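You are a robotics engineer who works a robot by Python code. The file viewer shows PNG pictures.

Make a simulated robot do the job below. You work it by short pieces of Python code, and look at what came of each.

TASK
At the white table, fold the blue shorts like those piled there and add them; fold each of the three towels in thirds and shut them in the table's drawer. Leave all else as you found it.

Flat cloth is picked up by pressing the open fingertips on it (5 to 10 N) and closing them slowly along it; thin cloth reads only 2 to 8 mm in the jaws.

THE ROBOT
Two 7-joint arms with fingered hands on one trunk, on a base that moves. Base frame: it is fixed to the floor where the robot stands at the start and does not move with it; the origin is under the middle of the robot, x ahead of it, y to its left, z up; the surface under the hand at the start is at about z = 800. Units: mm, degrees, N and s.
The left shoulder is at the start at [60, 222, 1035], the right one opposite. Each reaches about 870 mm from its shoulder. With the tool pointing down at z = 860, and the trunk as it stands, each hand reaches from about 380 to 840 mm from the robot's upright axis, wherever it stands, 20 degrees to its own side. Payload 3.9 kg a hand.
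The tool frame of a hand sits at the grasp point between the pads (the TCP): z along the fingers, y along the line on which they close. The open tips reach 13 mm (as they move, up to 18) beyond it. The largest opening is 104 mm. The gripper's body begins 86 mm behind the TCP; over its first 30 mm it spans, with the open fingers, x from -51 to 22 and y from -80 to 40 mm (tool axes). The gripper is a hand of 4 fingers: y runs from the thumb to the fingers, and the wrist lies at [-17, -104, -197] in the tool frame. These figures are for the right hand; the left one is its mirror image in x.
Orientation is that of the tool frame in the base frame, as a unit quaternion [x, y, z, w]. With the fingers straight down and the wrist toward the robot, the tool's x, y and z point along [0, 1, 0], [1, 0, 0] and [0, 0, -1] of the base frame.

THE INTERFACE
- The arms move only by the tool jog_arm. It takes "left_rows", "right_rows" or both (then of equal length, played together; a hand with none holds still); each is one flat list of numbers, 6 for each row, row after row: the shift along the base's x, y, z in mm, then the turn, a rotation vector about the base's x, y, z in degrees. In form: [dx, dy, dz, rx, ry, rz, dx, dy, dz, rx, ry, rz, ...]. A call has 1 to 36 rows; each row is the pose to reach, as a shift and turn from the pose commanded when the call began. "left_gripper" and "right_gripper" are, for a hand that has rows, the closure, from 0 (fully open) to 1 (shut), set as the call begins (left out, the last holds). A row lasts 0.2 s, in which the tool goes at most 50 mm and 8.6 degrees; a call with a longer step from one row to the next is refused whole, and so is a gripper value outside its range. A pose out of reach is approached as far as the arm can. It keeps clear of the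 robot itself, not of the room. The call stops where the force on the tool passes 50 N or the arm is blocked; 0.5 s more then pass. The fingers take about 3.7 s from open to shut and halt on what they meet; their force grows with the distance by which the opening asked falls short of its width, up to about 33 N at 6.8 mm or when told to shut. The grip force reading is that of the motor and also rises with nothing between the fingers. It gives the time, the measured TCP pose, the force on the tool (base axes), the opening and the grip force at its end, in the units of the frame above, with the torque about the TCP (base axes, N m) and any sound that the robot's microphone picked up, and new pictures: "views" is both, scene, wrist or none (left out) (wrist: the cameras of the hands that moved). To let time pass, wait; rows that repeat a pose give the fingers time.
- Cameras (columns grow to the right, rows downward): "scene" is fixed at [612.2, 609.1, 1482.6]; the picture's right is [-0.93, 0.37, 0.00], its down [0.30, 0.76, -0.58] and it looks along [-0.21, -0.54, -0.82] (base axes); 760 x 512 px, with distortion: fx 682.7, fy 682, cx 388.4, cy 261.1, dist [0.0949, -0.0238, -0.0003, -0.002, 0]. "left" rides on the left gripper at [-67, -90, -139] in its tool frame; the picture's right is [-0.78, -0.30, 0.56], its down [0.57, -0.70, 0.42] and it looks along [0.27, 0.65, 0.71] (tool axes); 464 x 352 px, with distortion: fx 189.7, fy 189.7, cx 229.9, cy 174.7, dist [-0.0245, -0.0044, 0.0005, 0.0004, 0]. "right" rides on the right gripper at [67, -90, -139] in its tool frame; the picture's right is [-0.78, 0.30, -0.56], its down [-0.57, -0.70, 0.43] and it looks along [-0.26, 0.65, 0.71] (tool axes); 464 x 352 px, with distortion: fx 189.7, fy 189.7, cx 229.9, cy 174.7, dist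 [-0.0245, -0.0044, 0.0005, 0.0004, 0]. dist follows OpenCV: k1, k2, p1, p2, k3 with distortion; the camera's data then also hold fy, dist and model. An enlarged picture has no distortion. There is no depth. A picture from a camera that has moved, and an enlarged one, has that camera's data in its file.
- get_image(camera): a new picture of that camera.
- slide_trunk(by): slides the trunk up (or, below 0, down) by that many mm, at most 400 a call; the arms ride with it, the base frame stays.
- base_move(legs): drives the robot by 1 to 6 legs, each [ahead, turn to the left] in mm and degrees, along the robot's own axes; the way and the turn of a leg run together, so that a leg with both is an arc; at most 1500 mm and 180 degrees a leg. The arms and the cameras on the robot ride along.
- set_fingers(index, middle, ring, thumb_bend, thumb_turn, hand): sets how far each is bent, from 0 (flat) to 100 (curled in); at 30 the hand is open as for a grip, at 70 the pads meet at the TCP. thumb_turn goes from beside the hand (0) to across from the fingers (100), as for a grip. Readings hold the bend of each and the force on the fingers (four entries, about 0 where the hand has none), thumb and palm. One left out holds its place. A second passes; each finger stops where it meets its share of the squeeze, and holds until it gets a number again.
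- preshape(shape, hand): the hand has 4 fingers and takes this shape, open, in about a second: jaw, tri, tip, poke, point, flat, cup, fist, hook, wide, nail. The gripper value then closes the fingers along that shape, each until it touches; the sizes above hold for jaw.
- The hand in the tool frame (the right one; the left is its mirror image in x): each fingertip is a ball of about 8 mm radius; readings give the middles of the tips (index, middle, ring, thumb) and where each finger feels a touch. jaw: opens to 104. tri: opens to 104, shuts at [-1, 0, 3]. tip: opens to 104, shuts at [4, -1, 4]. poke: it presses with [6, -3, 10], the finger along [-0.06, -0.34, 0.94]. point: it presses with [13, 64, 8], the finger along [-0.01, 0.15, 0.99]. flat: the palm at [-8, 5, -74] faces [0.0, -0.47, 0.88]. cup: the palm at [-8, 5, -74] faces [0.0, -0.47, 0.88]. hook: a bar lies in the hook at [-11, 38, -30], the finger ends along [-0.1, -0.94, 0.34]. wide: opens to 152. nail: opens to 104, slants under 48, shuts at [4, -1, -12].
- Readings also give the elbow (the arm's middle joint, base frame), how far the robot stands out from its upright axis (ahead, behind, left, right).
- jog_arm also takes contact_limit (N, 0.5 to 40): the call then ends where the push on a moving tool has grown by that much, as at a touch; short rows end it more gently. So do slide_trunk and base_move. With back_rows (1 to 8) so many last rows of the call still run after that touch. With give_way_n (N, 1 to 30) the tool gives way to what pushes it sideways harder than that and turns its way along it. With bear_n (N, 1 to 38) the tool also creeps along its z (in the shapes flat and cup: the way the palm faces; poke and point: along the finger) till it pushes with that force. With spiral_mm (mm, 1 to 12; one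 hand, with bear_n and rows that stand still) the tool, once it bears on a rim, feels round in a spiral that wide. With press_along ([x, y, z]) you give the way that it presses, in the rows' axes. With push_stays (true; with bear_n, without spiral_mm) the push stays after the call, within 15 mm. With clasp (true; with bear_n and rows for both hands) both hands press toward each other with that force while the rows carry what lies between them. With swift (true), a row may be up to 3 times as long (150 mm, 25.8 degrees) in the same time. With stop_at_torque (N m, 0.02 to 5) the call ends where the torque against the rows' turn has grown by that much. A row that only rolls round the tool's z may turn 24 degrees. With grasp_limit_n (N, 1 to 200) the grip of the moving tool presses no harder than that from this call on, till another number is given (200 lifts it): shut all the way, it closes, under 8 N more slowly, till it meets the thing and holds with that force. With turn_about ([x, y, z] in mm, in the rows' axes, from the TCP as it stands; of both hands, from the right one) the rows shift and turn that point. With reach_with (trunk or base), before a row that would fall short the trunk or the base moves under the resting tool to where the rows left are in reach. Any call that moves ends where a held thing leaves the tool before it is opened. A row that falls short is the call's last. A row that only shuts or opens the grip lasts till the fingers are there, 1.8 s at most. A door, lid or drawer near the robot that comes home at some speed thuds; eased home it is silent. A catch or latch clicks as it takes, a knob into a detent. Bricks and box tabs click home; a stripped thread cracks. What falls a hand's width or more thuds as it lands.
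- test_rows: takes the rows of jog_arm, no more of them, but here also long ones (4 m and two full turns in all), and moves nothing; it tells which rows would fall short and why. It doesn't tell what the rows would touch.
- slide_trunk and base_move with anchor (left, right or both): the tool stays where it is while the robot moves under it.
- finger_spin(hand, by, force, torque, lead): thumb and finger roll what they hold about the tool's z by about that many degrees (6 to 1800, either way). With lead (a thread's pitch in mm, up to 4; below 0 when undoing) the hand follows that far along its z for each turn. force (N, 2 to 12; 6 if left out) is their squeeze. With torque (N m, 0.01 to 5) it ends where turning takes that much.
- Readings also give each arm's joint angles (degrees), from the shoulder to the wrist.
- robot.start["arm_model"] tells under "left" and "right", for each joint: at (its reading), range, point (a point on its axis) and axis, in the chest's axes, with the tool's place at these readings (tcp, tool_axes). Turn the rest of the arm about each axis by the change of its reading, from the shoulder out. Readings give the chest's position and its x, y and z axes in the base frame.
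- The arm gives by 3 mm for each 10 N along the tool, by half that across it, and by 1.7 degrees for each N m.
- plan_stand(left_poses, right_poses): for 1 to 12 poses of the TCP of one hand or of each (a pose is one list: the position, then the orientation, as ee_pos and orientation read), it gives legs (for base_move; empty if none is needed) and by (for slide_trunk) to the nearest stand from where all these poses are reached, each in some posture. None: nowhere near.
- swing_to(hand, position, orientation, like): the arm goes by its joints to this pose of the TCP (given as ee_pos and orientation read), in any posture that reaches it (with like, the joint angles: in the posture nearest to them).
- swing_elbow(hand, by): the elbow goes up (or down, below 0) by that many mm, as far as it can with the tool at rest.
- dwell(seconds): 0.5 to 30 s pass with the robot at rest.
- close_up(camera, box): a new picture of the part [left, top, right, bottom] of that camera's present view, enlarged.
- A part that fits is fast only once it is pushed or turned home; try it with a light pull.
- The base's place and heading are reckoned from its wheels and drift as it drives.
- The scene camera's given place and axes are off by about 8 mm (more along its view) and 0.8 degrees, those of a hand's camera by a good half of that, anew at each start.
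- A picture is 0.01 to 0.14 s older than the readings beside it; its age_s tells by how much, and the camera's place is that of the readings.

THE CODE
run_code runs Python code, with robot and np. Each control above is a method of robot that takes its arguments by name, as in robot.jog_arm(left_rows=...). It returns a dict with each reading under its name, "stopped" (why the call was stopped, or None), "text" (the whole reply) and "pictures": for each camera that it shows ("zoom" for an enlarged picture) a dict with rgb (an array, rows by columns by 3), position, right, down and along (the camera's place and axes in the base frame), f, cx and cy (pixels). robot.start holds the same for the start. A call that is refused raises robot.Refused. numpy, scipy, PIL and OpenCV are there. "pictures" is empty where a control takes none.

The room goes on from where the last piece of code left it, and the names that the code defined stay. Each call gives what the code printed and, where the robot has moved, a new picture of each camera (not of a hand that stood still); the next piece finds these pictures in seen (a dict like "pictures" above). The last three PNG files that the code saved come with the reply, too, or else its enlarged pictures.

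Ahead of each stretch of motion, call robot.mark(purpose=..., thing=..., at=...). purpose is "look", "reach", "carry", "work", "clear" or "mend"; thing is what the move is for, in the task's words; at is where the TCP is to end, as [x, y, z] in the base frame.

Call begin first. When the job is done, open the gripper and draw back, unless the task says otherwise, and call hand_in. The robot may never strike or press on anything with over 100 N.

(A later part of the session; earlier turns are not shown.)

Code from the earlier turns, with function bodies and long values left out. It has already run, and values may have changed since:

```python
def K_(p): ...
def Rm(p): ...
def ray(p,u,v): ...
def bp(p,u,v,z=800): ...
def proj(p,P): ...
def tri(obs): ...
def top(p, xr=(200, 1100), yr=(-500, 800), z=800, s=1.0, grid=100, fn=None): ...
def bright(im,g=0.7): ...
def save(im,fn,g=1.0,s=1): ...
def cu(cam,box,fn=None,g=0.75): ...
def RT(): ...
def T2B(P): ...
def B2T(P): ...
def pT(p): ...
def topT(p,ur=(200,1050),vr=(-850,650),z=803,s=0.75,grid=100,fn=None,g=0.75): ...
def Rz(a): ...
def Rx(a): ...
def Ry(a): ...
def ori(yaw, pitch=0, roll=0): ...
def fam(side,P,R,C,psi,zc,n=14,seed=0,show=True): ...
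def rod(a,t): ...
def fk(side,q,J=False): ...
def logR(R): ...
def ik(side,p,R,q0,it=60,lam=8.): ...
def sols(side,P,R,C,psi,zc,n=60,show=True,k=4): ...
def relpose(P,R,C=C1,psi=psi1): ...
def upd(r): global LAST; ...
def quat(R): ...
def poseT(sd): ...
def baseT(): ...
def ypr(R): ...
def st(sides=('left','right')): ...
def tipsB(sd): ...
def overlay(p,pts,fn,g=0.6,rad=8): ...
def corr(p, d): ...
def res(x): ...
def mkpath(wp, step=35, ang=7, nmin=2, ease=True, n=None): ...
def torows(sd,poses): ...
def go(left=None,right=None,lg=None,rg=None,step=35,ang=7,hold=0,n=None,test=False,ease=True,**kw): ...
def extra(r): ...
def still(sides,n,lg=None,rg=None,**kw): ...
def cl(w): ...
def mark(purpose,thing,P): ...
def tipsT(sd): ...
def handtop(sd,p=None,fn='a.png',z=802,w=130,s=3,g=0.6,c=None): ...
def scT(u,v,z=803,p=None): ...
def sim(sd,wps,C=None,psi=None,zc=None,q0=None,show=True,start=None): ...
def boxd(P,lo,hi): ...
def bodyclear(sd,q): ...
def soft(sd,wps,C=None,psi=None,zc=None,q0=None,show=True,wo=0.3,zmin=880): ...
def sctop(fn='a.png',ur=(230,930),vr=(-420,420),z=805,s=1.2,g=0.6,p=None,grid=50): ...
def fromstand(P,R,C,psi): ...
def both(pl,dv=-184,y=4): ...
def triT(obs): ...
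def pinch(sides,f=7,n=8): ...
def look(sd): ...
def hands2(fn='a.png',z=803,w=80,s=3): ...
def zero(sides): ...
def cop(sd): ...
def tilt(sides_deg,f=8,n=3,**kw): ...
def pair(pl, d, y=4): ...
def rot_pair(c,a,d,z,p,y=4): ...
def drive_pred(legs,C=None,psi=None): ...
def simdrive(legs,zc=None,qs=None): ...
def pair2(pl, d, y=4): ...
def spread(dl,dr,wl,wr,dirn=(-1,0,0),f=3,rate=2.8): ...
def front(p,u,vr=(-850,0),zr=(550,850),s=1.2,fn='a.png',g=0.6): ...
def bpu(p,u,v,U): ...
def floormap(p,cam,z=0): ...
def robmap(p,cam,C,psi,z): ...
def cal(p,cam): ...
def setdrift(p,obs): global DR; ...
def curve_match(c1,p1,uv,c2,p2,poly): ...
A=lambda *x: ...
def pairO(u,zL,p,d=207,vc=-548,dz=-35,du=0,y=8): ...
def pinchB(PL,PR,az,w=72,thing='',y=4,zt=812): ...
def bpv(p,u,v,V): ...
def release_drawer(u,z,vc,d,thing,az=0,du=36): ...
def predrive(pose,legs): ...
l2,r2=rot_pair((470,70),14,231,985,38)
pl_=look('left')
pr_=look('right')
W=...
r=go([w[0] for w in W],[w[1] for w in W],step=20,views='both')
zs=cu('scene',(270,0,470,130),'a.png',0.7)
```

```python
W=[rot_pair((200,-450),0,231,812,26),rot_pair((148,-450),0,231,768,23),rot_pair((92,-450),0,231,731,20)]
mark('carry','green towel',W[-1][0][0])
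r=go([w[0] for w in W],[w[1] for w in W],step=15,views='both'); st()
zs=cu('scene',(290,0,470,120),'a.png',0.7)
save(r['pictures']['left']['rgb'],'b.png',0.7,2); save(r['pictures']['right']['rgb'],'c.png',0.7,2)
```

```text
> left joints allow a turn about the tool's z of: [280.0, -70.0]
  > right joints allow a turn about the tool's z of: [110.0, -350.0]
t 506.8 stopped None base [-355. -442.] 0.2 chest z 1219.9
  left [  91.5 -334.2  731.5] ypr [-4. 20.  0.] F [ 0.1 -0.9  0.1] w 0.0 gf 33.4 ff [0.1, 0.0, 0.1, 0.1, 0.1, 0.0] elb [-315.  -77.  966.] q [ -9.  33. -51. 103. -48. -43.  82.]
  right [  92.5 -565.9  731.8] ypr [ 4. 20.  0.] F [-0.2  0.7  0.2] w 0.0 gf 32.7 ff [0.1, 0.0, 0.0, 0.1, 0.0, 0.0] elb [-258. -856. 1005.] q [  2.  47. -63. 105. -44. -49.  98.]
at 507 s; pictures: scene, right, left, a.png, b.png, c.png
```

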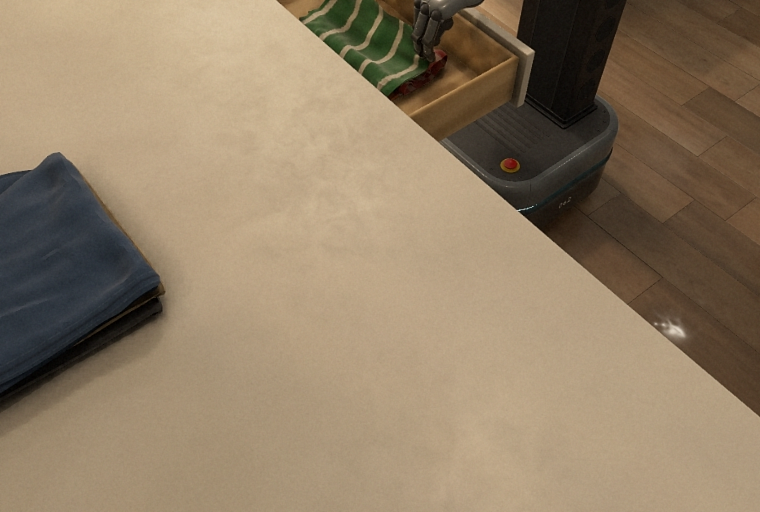

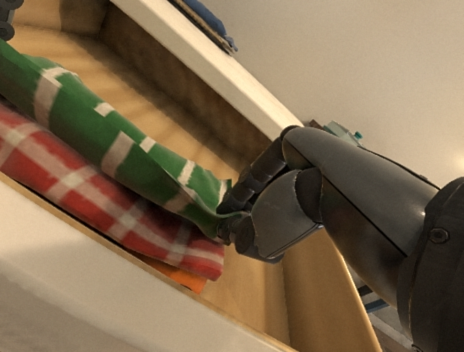

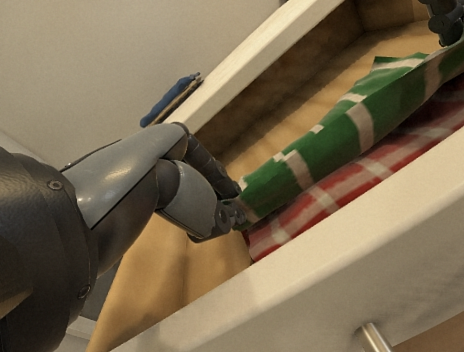

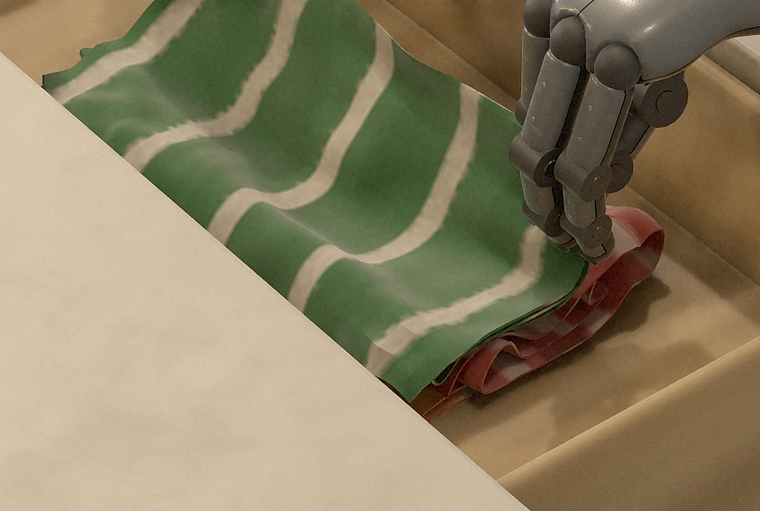

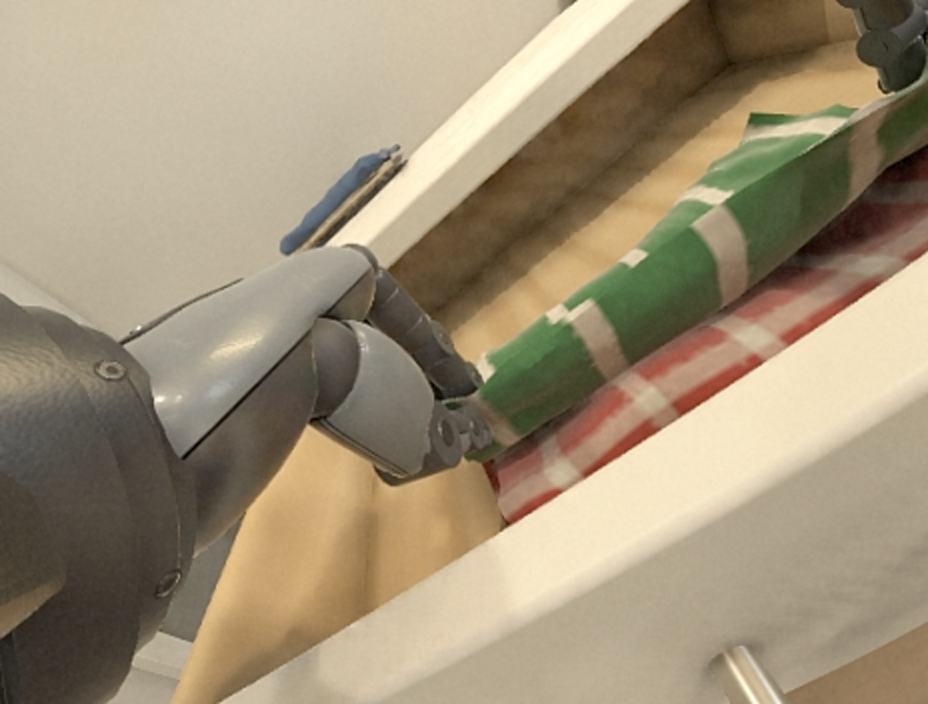

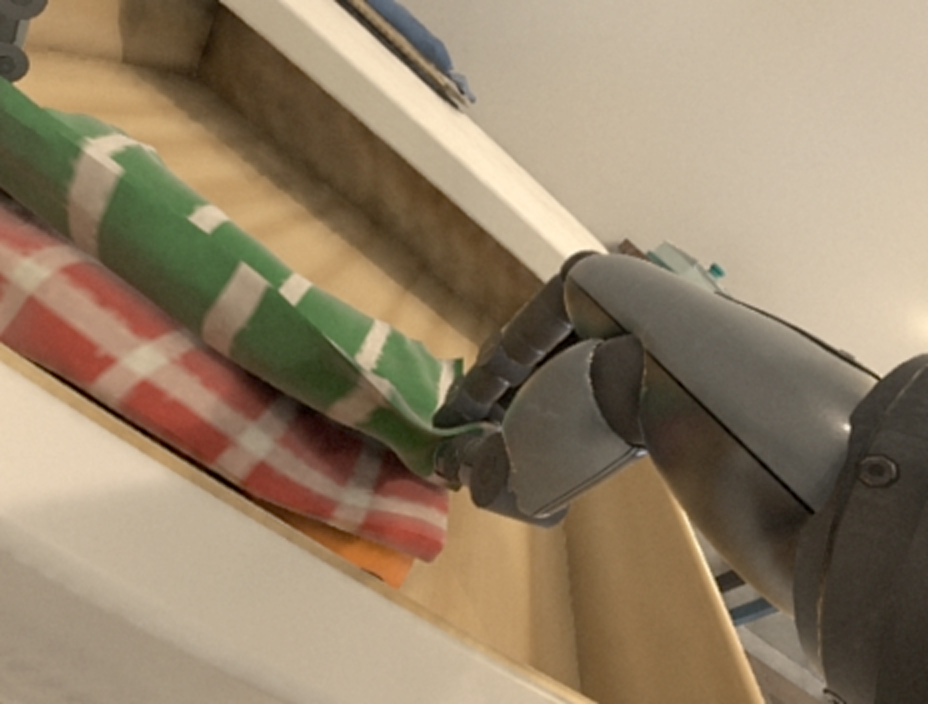

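```python
z4=cu('scene',(380,45,455,105),'c.png',0.6)
r=release_drawer(93,728,-450,228,'green towel',du=36)
zs=cu('scene',(290,0,470,120),'a.png',0.7)
pl_=r['pictures']['left']; pr_=r['pictures']['right']
topT(cal(pl_,'left'),(-20,330),(-720,-190),708,1.6,50,'b.png',0.7); z4=cu('scene',(380,45,455,105),'c.png',0.6)
```

```text
> left joints allow a turn about the tool's z of: [360.0, -70.0]
  > right joints allow a turn about the tool's z of: [120.0, -350.0]
t 507.8 stopped None base [-355. -442.] 0.2 chest z 1219.8
  left [  90.6 -336.   726. ] ypr [-4. 14.  0.] F [ 0.2 -0.5  0.3] w 0.0 gf 32.8 ff [0.0, 0.0, 0.1, 0.0, 0.0, 0.0] elb [-301.  -77.  965.] q [ -6.  33. -52. 104. -36. -48.  74.]
  right [  89.8 -563.8  725.6] ypr [ 4. 14.  0.] F [-0.3  0.2  0.3] w 0.0 gf 33.0 ff [0.0, 0.0, 0.1, 0.0, 0.1, 0.1] elb [-247. -856. 1006.] q [  5.  47. -64. 107. -33. -51.  90.]
  > left joints allow a turn about the tool's z of: [360.0, -70.0]
  > right joints allow a turn about the tool's z of: [120.0, -350.0]
  > left joints allow a turn about the tool's z of: [80.0, -70.0]
  > right joints allow a turn about the tool's z of: [110.0, -360.0]
t 511.0 stopped None base [-355. -442.] 0.2 chest z 1220.6
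  left [  57.  -333.7  733.3] ypr [-4.  4.  0.] F [-0.1 -0.2  0.2] w 18.2 gf 0.0 ff [0.0, 0.1, 0.0, 0.0, 0.0, 0.0] elb [-300.  -66.  972.] q [ -6.  36. -53. 113. -21. -58.  65.]
  right [  56.9 -566.3  734.2] ypr [ 4.  4. -0.] F [-0.3  0.1 -0.4] w 17.0 gf 0.1 ff [0.1, 0.0, 0.0, 0.0, 0.0, 0.0] elb [-242. -869. 1021.] q [  6.  51. -66. 116. -18. -58.  83.]
  > left joints allow a turn about the tool's z of: [270.0, -70.0]
  > right joints allow a turn about the tool's z of: [50.0, -270.0]
t 513.5 stopped None base [-355. -442.] 0.2 chest z 1220.4
  left [  82.2 -311.   897.4] ypr [-4.  6. -0.] F [ 0.2 -0.2  0.3] w 18.2 gf 0.1 ff [0.1, 0.1, 0.0, 0.1, 0.0, 0.0] elb [-263.  -35.  994.] q [  0.  43. -43. 138.  -4. -78.  55.]
  right [  82.  -589.2  898.6] ypr [4. 5. 0.] F [-0.5  0.1  0.1] w 17.0 gf 0.0 ff [0.1, 0.1, 0.1, 0.0, 0.1, 0.1] elb [-217. -915. 1091.] q [ 12.  66. -53. 141.   4. -71.  75.]
at 514 s; pictures: scene, right, left, a.png, b.png, c.png
```

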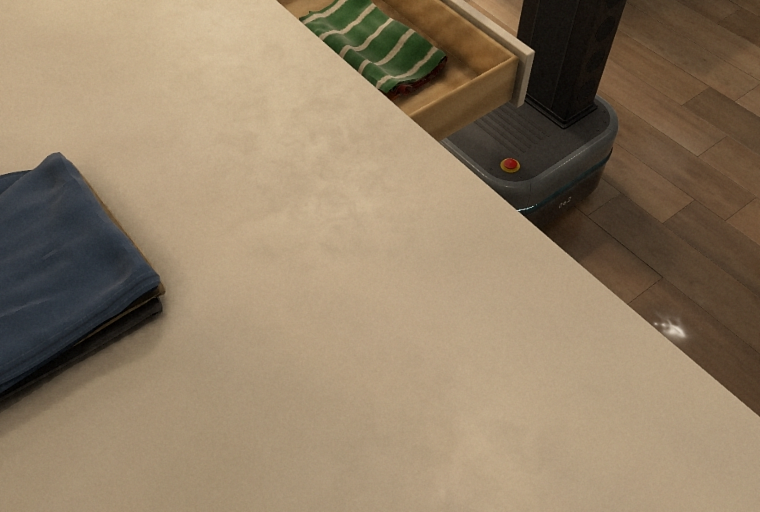

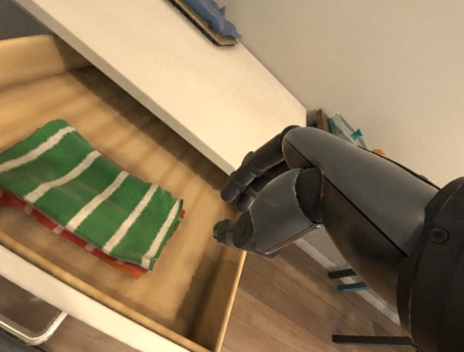

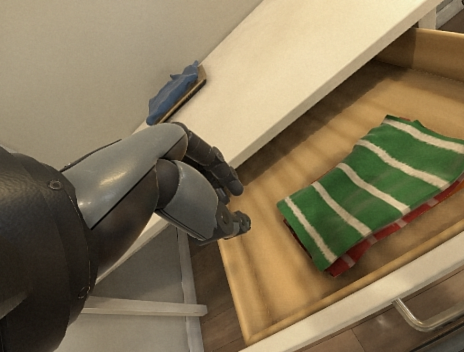

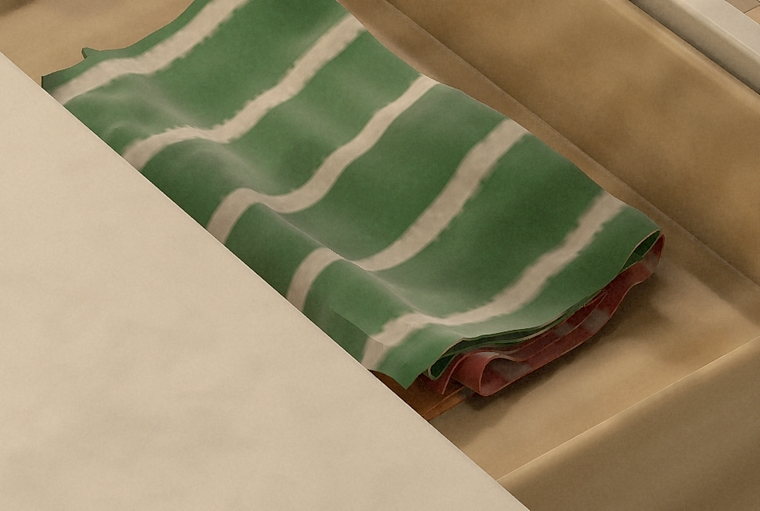

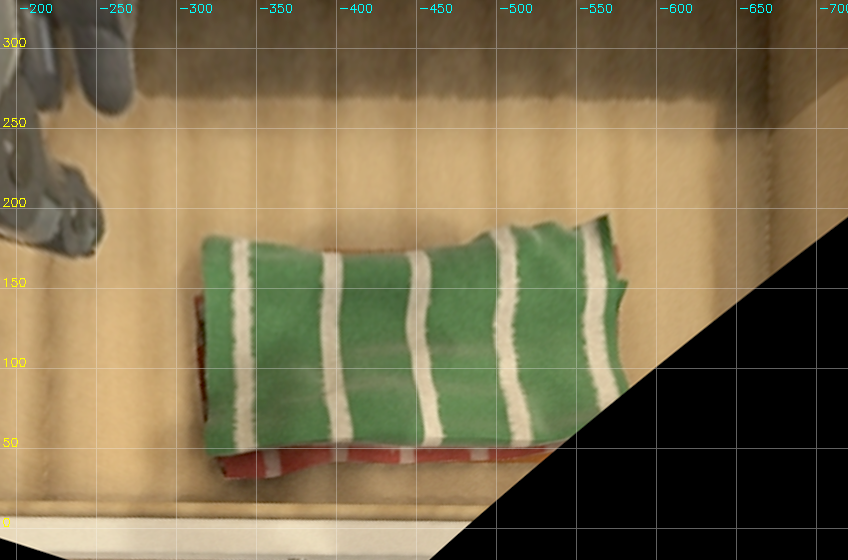

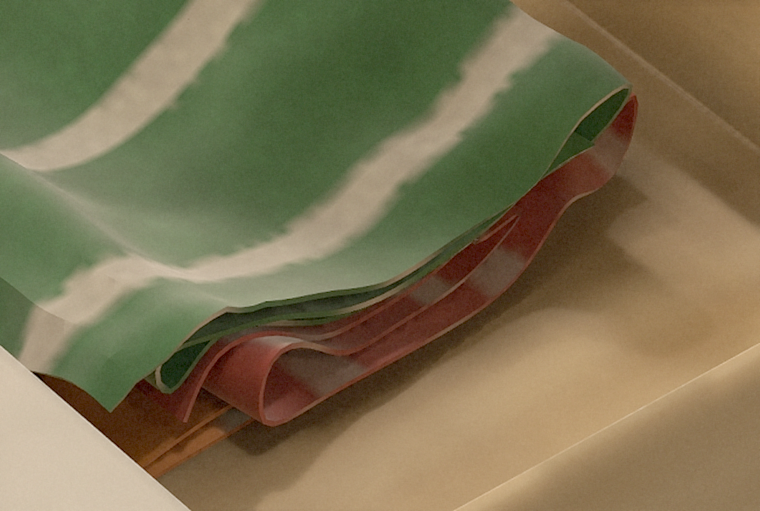

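```python
zl=cu('left',(265,95,464,290),'a.png',0.7); zr=cu('right',(0,95,200,290),'b.png',0.7)
S=cal(z4,'scene')
for nm,px in [('green near corner',(630,88)),('green hump',(225,308)),('red loop top',(290,345)),('red loop bottom',(272,424)),('green far corner',(110,411)),('orange bottom',(160,475)),('red single end',(187,421)),('red near',(638,97))]:
    print(nm,bpv(S,*px,-315).round())
```

```text
green near corner [  46. -315.  714.]
green hump [ 154. -315.  711.]
red loop top [ 137. -315.  693.]
red loop bottom [ 141. -315.  674.]
green far corner [ 183. -315.  700.]
orange bottom [ 171. -315.  676.]
red single end [ 164. -315.  687.]
red near [  44. -315.  710.]
at 514 s; pictures: a.png, b.png
```

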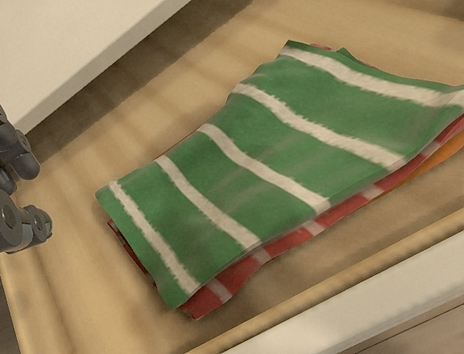

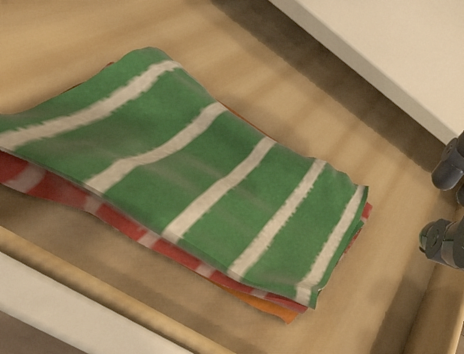

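```python
Rp=ori(0,38)
Rw=[(A(0,-570,845),ori(2,12)),(A(-95,-530,790),ori(0,22)),(A(-100,-485,700),Rp),(A(-92,-480,690),Rp)]
q=sim('right',Rw); print(bodyclear('right',q).min()); q=sim('right',[(A(80,-480,690),Rp),(A(242,-480,690),Rp)],q0=q); print(bodyclear('right',q).min())
r=go(None,Rw+[(A(242,-480,690),Rp)],test=True)
```

```text
right [   0. -570.  845.] [ 2. 12.  0.] [ -9.  57. -60. 138. -32. -68.  80.] err 0 0 elb [-311. -892. 1041.] wr(rob) [ 212. -151. -205.]
right [ -95. -530.  790.] [ 0. 22.  0.] [-20.  49. -73. 123. -70. -68. 100.] err 0 0 elb [-373. -860. 1022.] wr(rob) [  89. -105. -287.]
right [-100. -485.  700.] [ 0. 38.  0.] [-14.  32. -78.  88. -92. -74. 124.] err 0 0 elb [-354. -791.  967.] wr(rob) [  51.  -60. -430.]
right [ -92. -480.  690.] [ 0. 38.  0.] [-13.  30. -77.  85. -91. -73. 125.] err 0 0 elb [-348. -782.  962.] wr(rob) [  59.  -55. -440.]
34.24396001275264
right [  80. -480.  690.] [ 0. 38.  0.] [  1.  25. -68.  77. -80. -59. 122.] err 0 0 elb [-264. -761.  947.] wr(rob) [ 231.  -56. -440.]
right [ 242. -480.  690.] [ 0. 38.  0.] [ 20.  16. -62.  54. -74. -46. 127.] err 0 0 elb [-163. -709.  958.] wr(rob) [ 393.  -56. -440.]
124.55692322629582
21 rows: every row is in reach
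right fingertips at the last pose, as now bent (base frame): [[379.0, -381.0, 697.0], [385.0, -399.0, 697.0], [388.0, -419.0, 700.0], [355.0, -397.0, 676.0]]
at 514 s; pictures: scene
```

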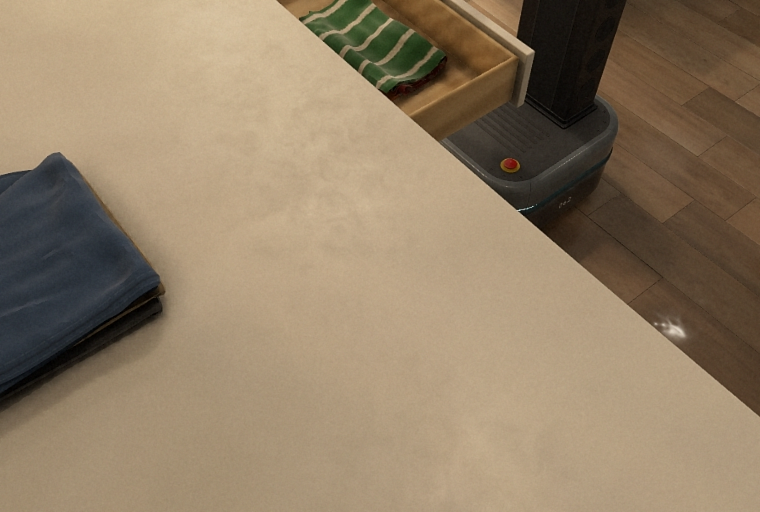

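```python
mark('reach','drawer',A(-90,-478,690))
Rw=[(A(0,-570,850),ori(2,12)),(A(-98,-530,795),ori(0,22)),(A(-102,-485,715),ori(0,36)),(A(-90,-478,690),Rp)]
r=go(None,Rw,rg=1,step=30,views='both'); st()
zr3=cu('right',(100,60,340,300),None); overlay(cal(zr3,'right'),[T2B(A(-53,v,710)) for v in (-385,-420,-450)],'a.png',0.6,6)
```

```text
> right joints allow a turn about the tool's z of: [80.0, -230.0]
t 516.6 stopped None base [-355. -442.] 0.2 chest z 1220.9
  left [  82.3 -311.1  897.5] ypr [-4.  6. -0.] F [ 0.2 -0.3  0.1] w 18.2 gf 0.0 ff [0.0, 0.0, 0.0, 0.1, 0.0, 0.0] elb [-263.  -35.  995.] q [  0.  43. -43. 138.  -4. -78.  55.]
  right [ -89.6 -477.8  690.1] ypr [-0. 38.  0.] F [-0.4  0.3  0.9] w 0.0 gf 3.0 ff [0.0, 0.0, 0.1, 0.1, 0.0, 0.0] elb [-326. -784.  960.] q [ -9.  31. -83.  84. -87. -77. 126.]
at 517 s; pictures: scene, right, a.png
```

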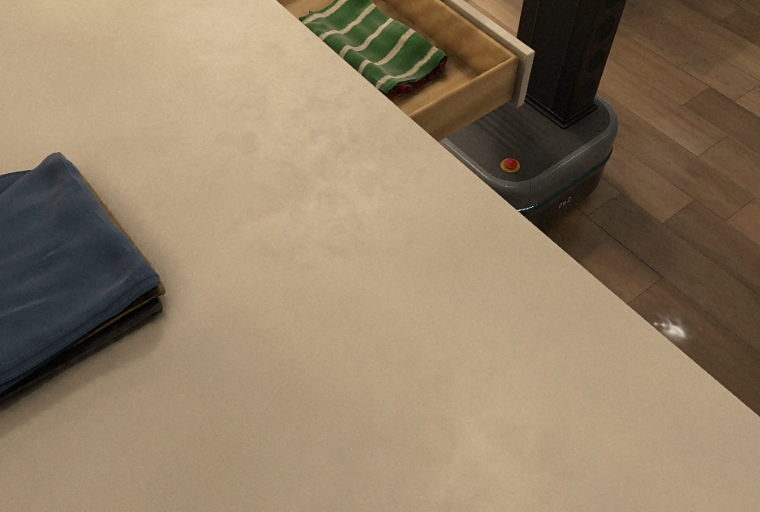

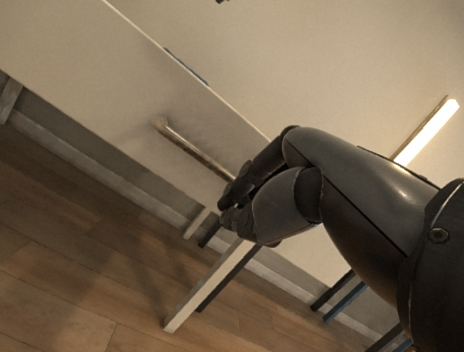

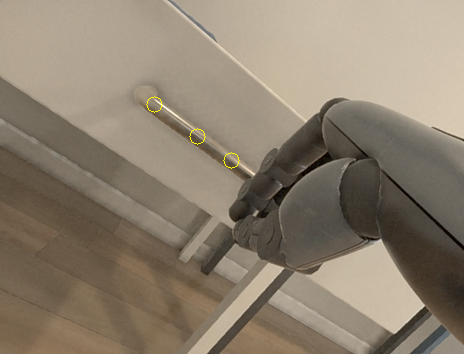

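```python
mark('work','drawer',A(240,-478,690))
r=go(None,[(A(85,-478,690),Rp)],step=8,ease=False,contact_limit=22,views='both'); st(['right'])
save(look('left')['rgb'],'a.png',0.7,2)
```

```text
> right joints allow a turn about the tool's z of: [80.0, -150.0]
t 523.9 stopped None base [-355. -442.] 0.2 chest z 1220.9
  right [  80.2 -477.8  690.4] ypr [-0. 38.  0.] F [-10.3  -1.9  -0.1] w 0.0 gf 3.2 ff [0.0, 9.5, 0.4, 0.0, 0.1, 0.0] elb [-245. -764.  951.] q [  5.  26. -73.  77. -75. -63. 123.]
at 524 s; pictures: scene, right, a.png
```

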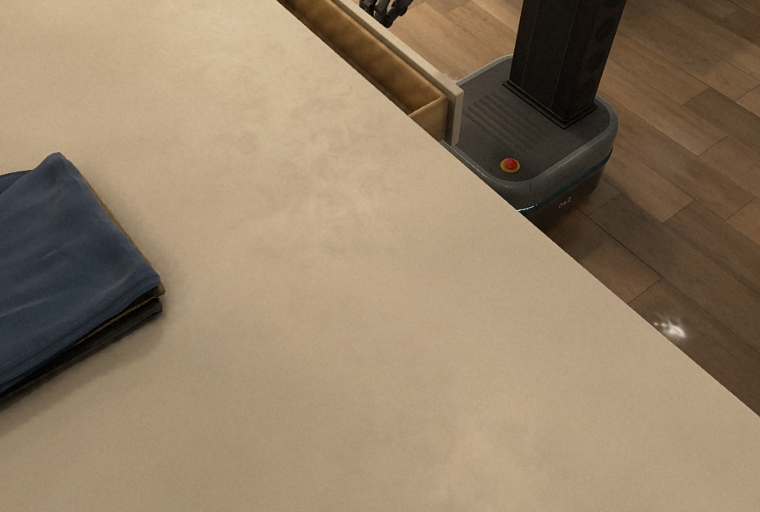

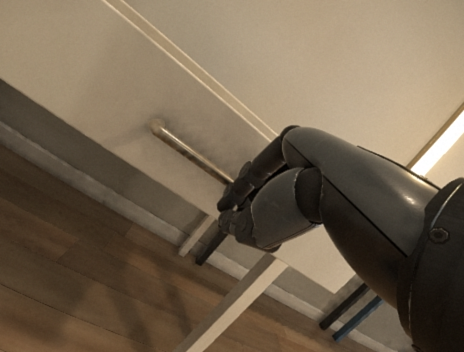

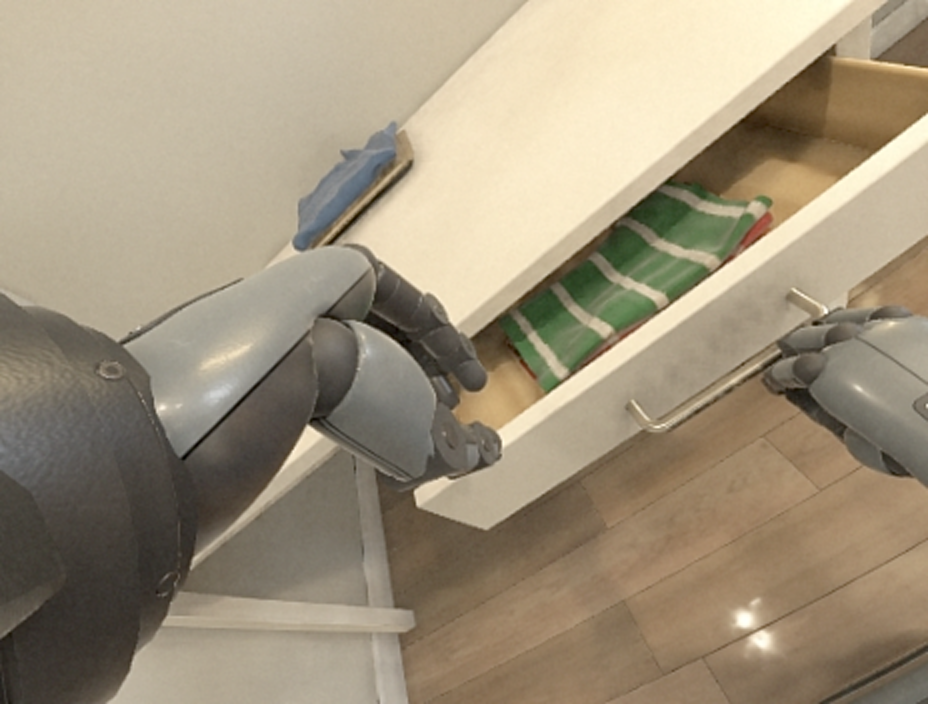

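```python
r=go(None,[(A(215,-478,690),Rp)],step=8,ease=False,contact_limit=14,views='none'); st(['right'])
if not r['stopped']:
    r=go(None,[(A(256,-478,690),Rp)],step=2.5,ease=False,contact_limit=12,views='both'); st(['right'])
print([l for l in r['text'].split('\n') if 'sound' in l or 'heard' in l])
pl_=look('left'); save(pl_['rgb'],'a.png',0.7,2)
```

```text
> right joints allow a turn about the tool's z of: [60.0, -110.0]
t 529.8 stopped None base [-355. -442.] 0.2 chest z 1220.8
  right [ 215.1 -478.6  689.7] ypr [-0. 38. -0.] F [-10.   -3.    0.4] w 0.0 gf 3.0 ff [0.0, 9.0, 0.7, 0.0, 0.1, 0.1] elb [-168. -724.  959.] q [ 20.  19. -68.  60. -69. -52. 126.]
STOPPED stopped in row 15 (right hand): the force on the tool changed by as much as was asked; the commanded pose now lies on the row's line, as far along as the tool got
  > right joints allow a turn about the tool's z of: [50.0, -100.0]
  > heard: thud
  > stopped in row 15 (right hand): the force on the tool changed by as much as was asked; the commanded pose now lies on the row's line, as far along as the tool got
t 533.4 stopped stopped in row 15 (right hand): the force on the tool changed by as much as was asked; the commanded pose now lies on the row's line, as far along as the tool got base [-355. -442.] 0.2 chest z 1220.8
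  right [ 240.4 -478.2  689.3] ypr [-0. 38.  0.] F [-8.6 -2.4  0.8] w 0.6 gf 3.1 ff [0.0, 7.7, 0.6, 0.0, 0.0, 0.1] elb [-153. -712.  964.] q [ 23.  17. -67.  54. -69. -49. 128.]
['heard: thud']
at 533 s; pictures: scene, right, a.png
```

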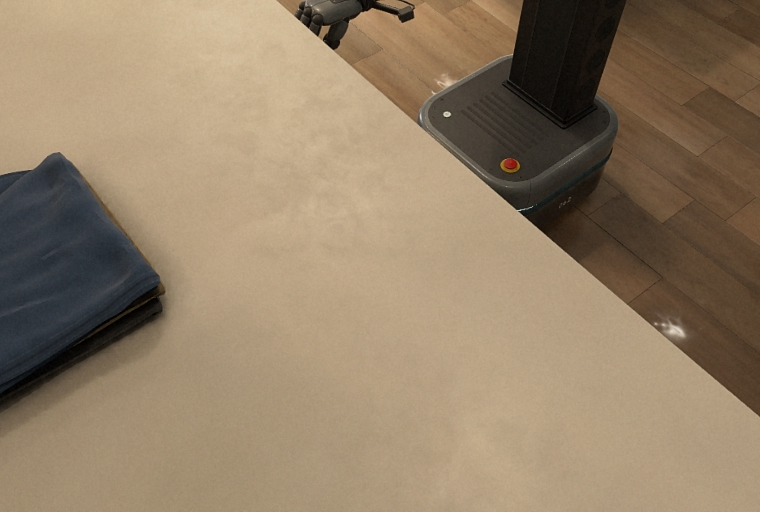

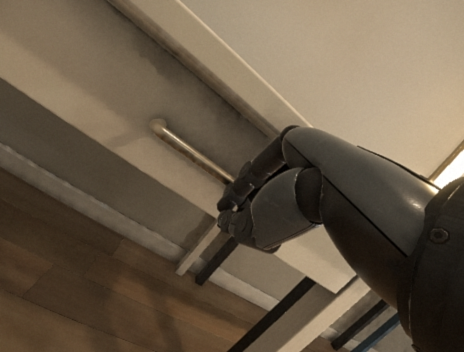

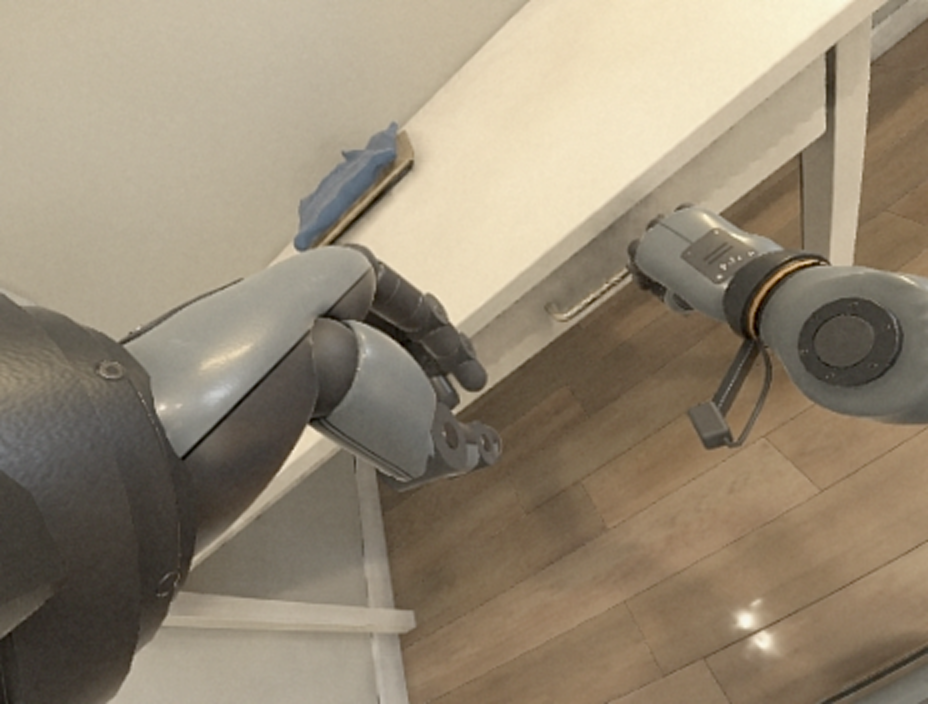

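```python
mark('clear','drawer',A(90,-580,880))
r=go(None,[(A(195,-478,692),Rp)],step=20,views='none')
r=go([(A(82,-300,900),ori(-4,8)),(A(82,-290,905),ori(-4,10))],[(A(130,-510,760),ori(0,28)),(A(90,-585,890),ori(4,14))],lg=0,rg=0,step=22,hold=4,views='both'); st()
pl_=r['pictures']['left']; pr_=r['pictures']['right']
front(cal(pl_,'left'),296,(-850,-100),(560,860),1.3,'a.png',0.6)
save(pr_['rgb'],'b.png',0.7,2)
z5=cu('scene',(0,130,220,430),'c.png',0.55)
```

```text
> right joints allow a turn about the tool's z of: [60.0, -120.0]
  > left joints allow a turn about the tool's z of: [300.0, -80.0]
  > right joints allow a turn about the tool's z of: [90.0, -70.0]
t 538.3 stopped None base [-355. -442.] 0.2 chest z 1220.8
  left [  82.5 -290.3  905.6] ypr [-4. 10.  0.] F [-0.1  0.   0. ] w 101.8 gf 0.0 ff [0.0, 0.0, 0.1, 0.0, 0.0, 0.0] elb [-288.  -19. 1007.] q [ -5.  46. -40. 140.  -8. -72.  56.]
  right [  90.4 -584.8  890. ] ypr [ 5. 14. -0.] F [-0.5  0.1  0.1] w 95.4 gf 0.1 ff [0.0, 0.0, 0.0, 0.1, 0.0, 0.0] elb [-252. -899. 1056.] q [  3.  60. -51. 137. -13. -65.  74.]
at 539 s; pictures: scene, right, left, a.png, b.png, c.png
```

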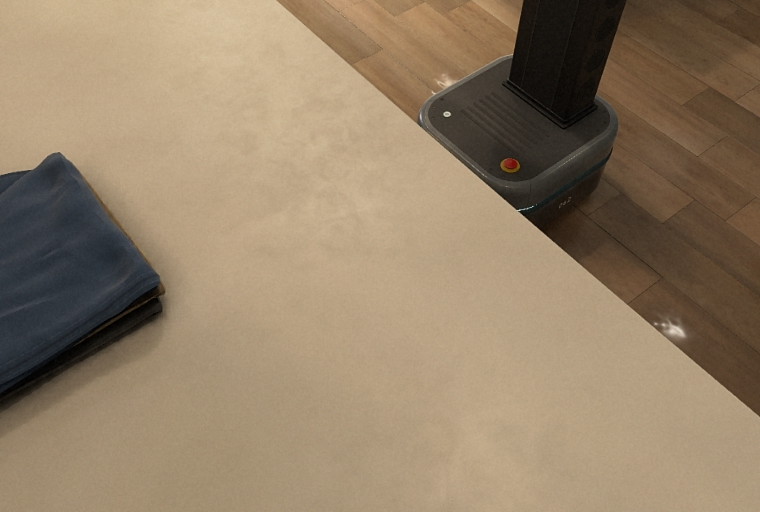

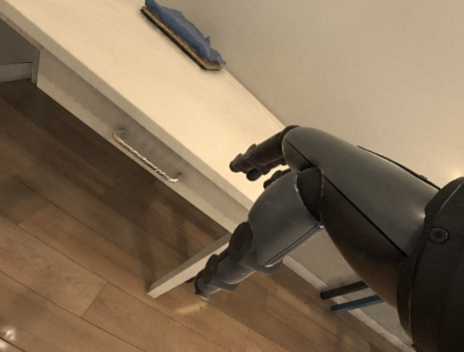

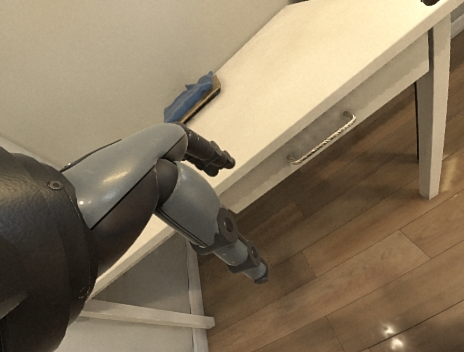

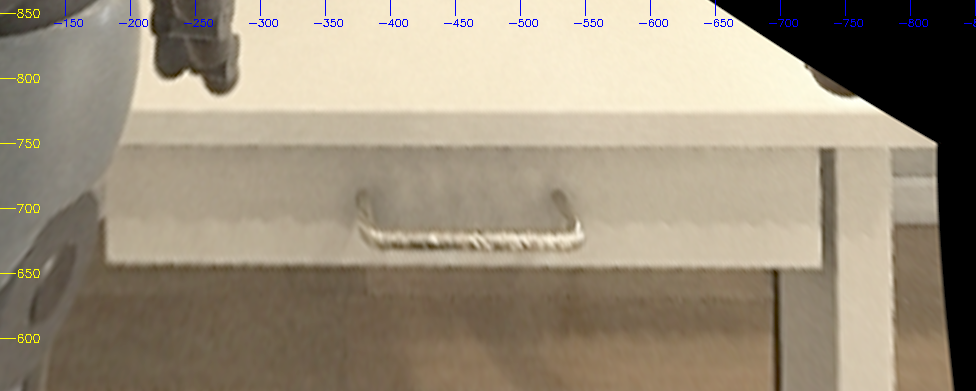

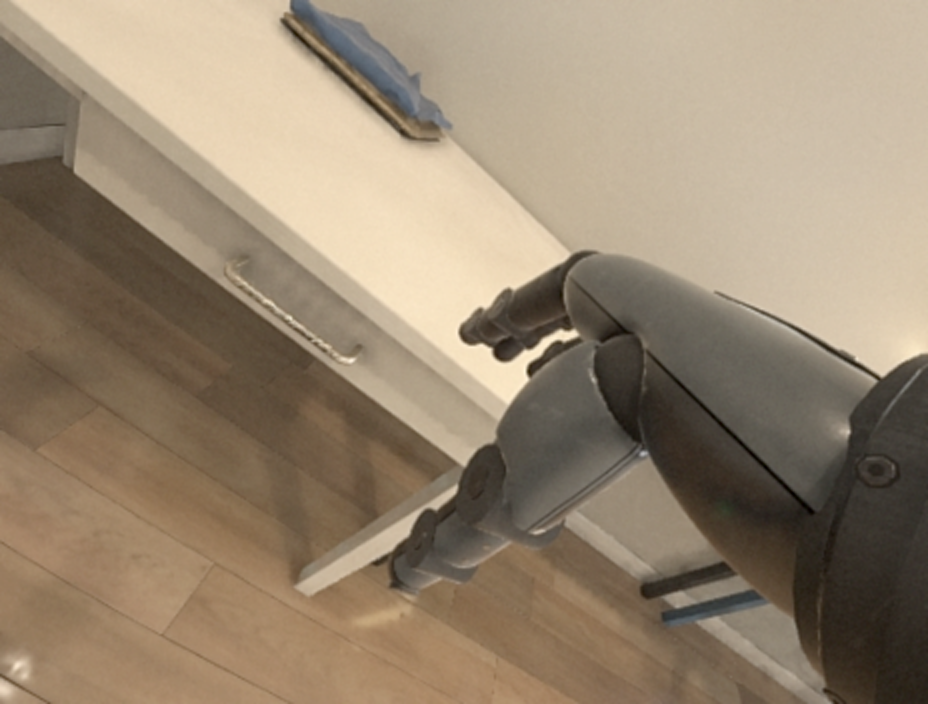

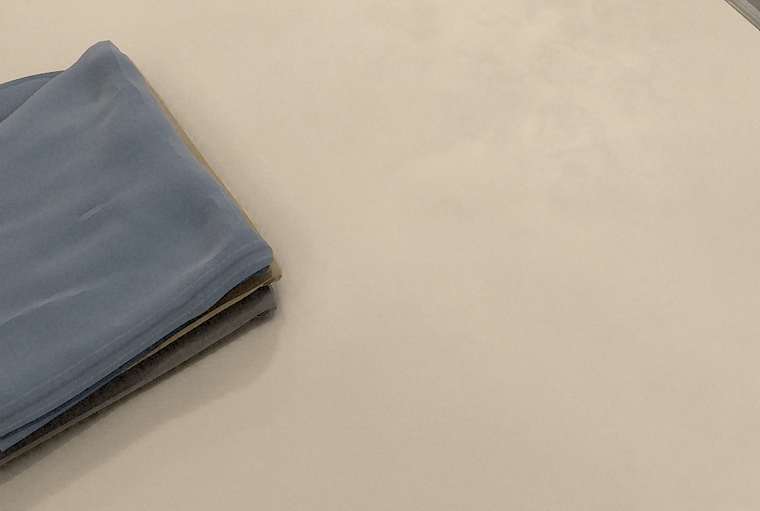

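Request:
hand_in()

```text
Handed in.
```

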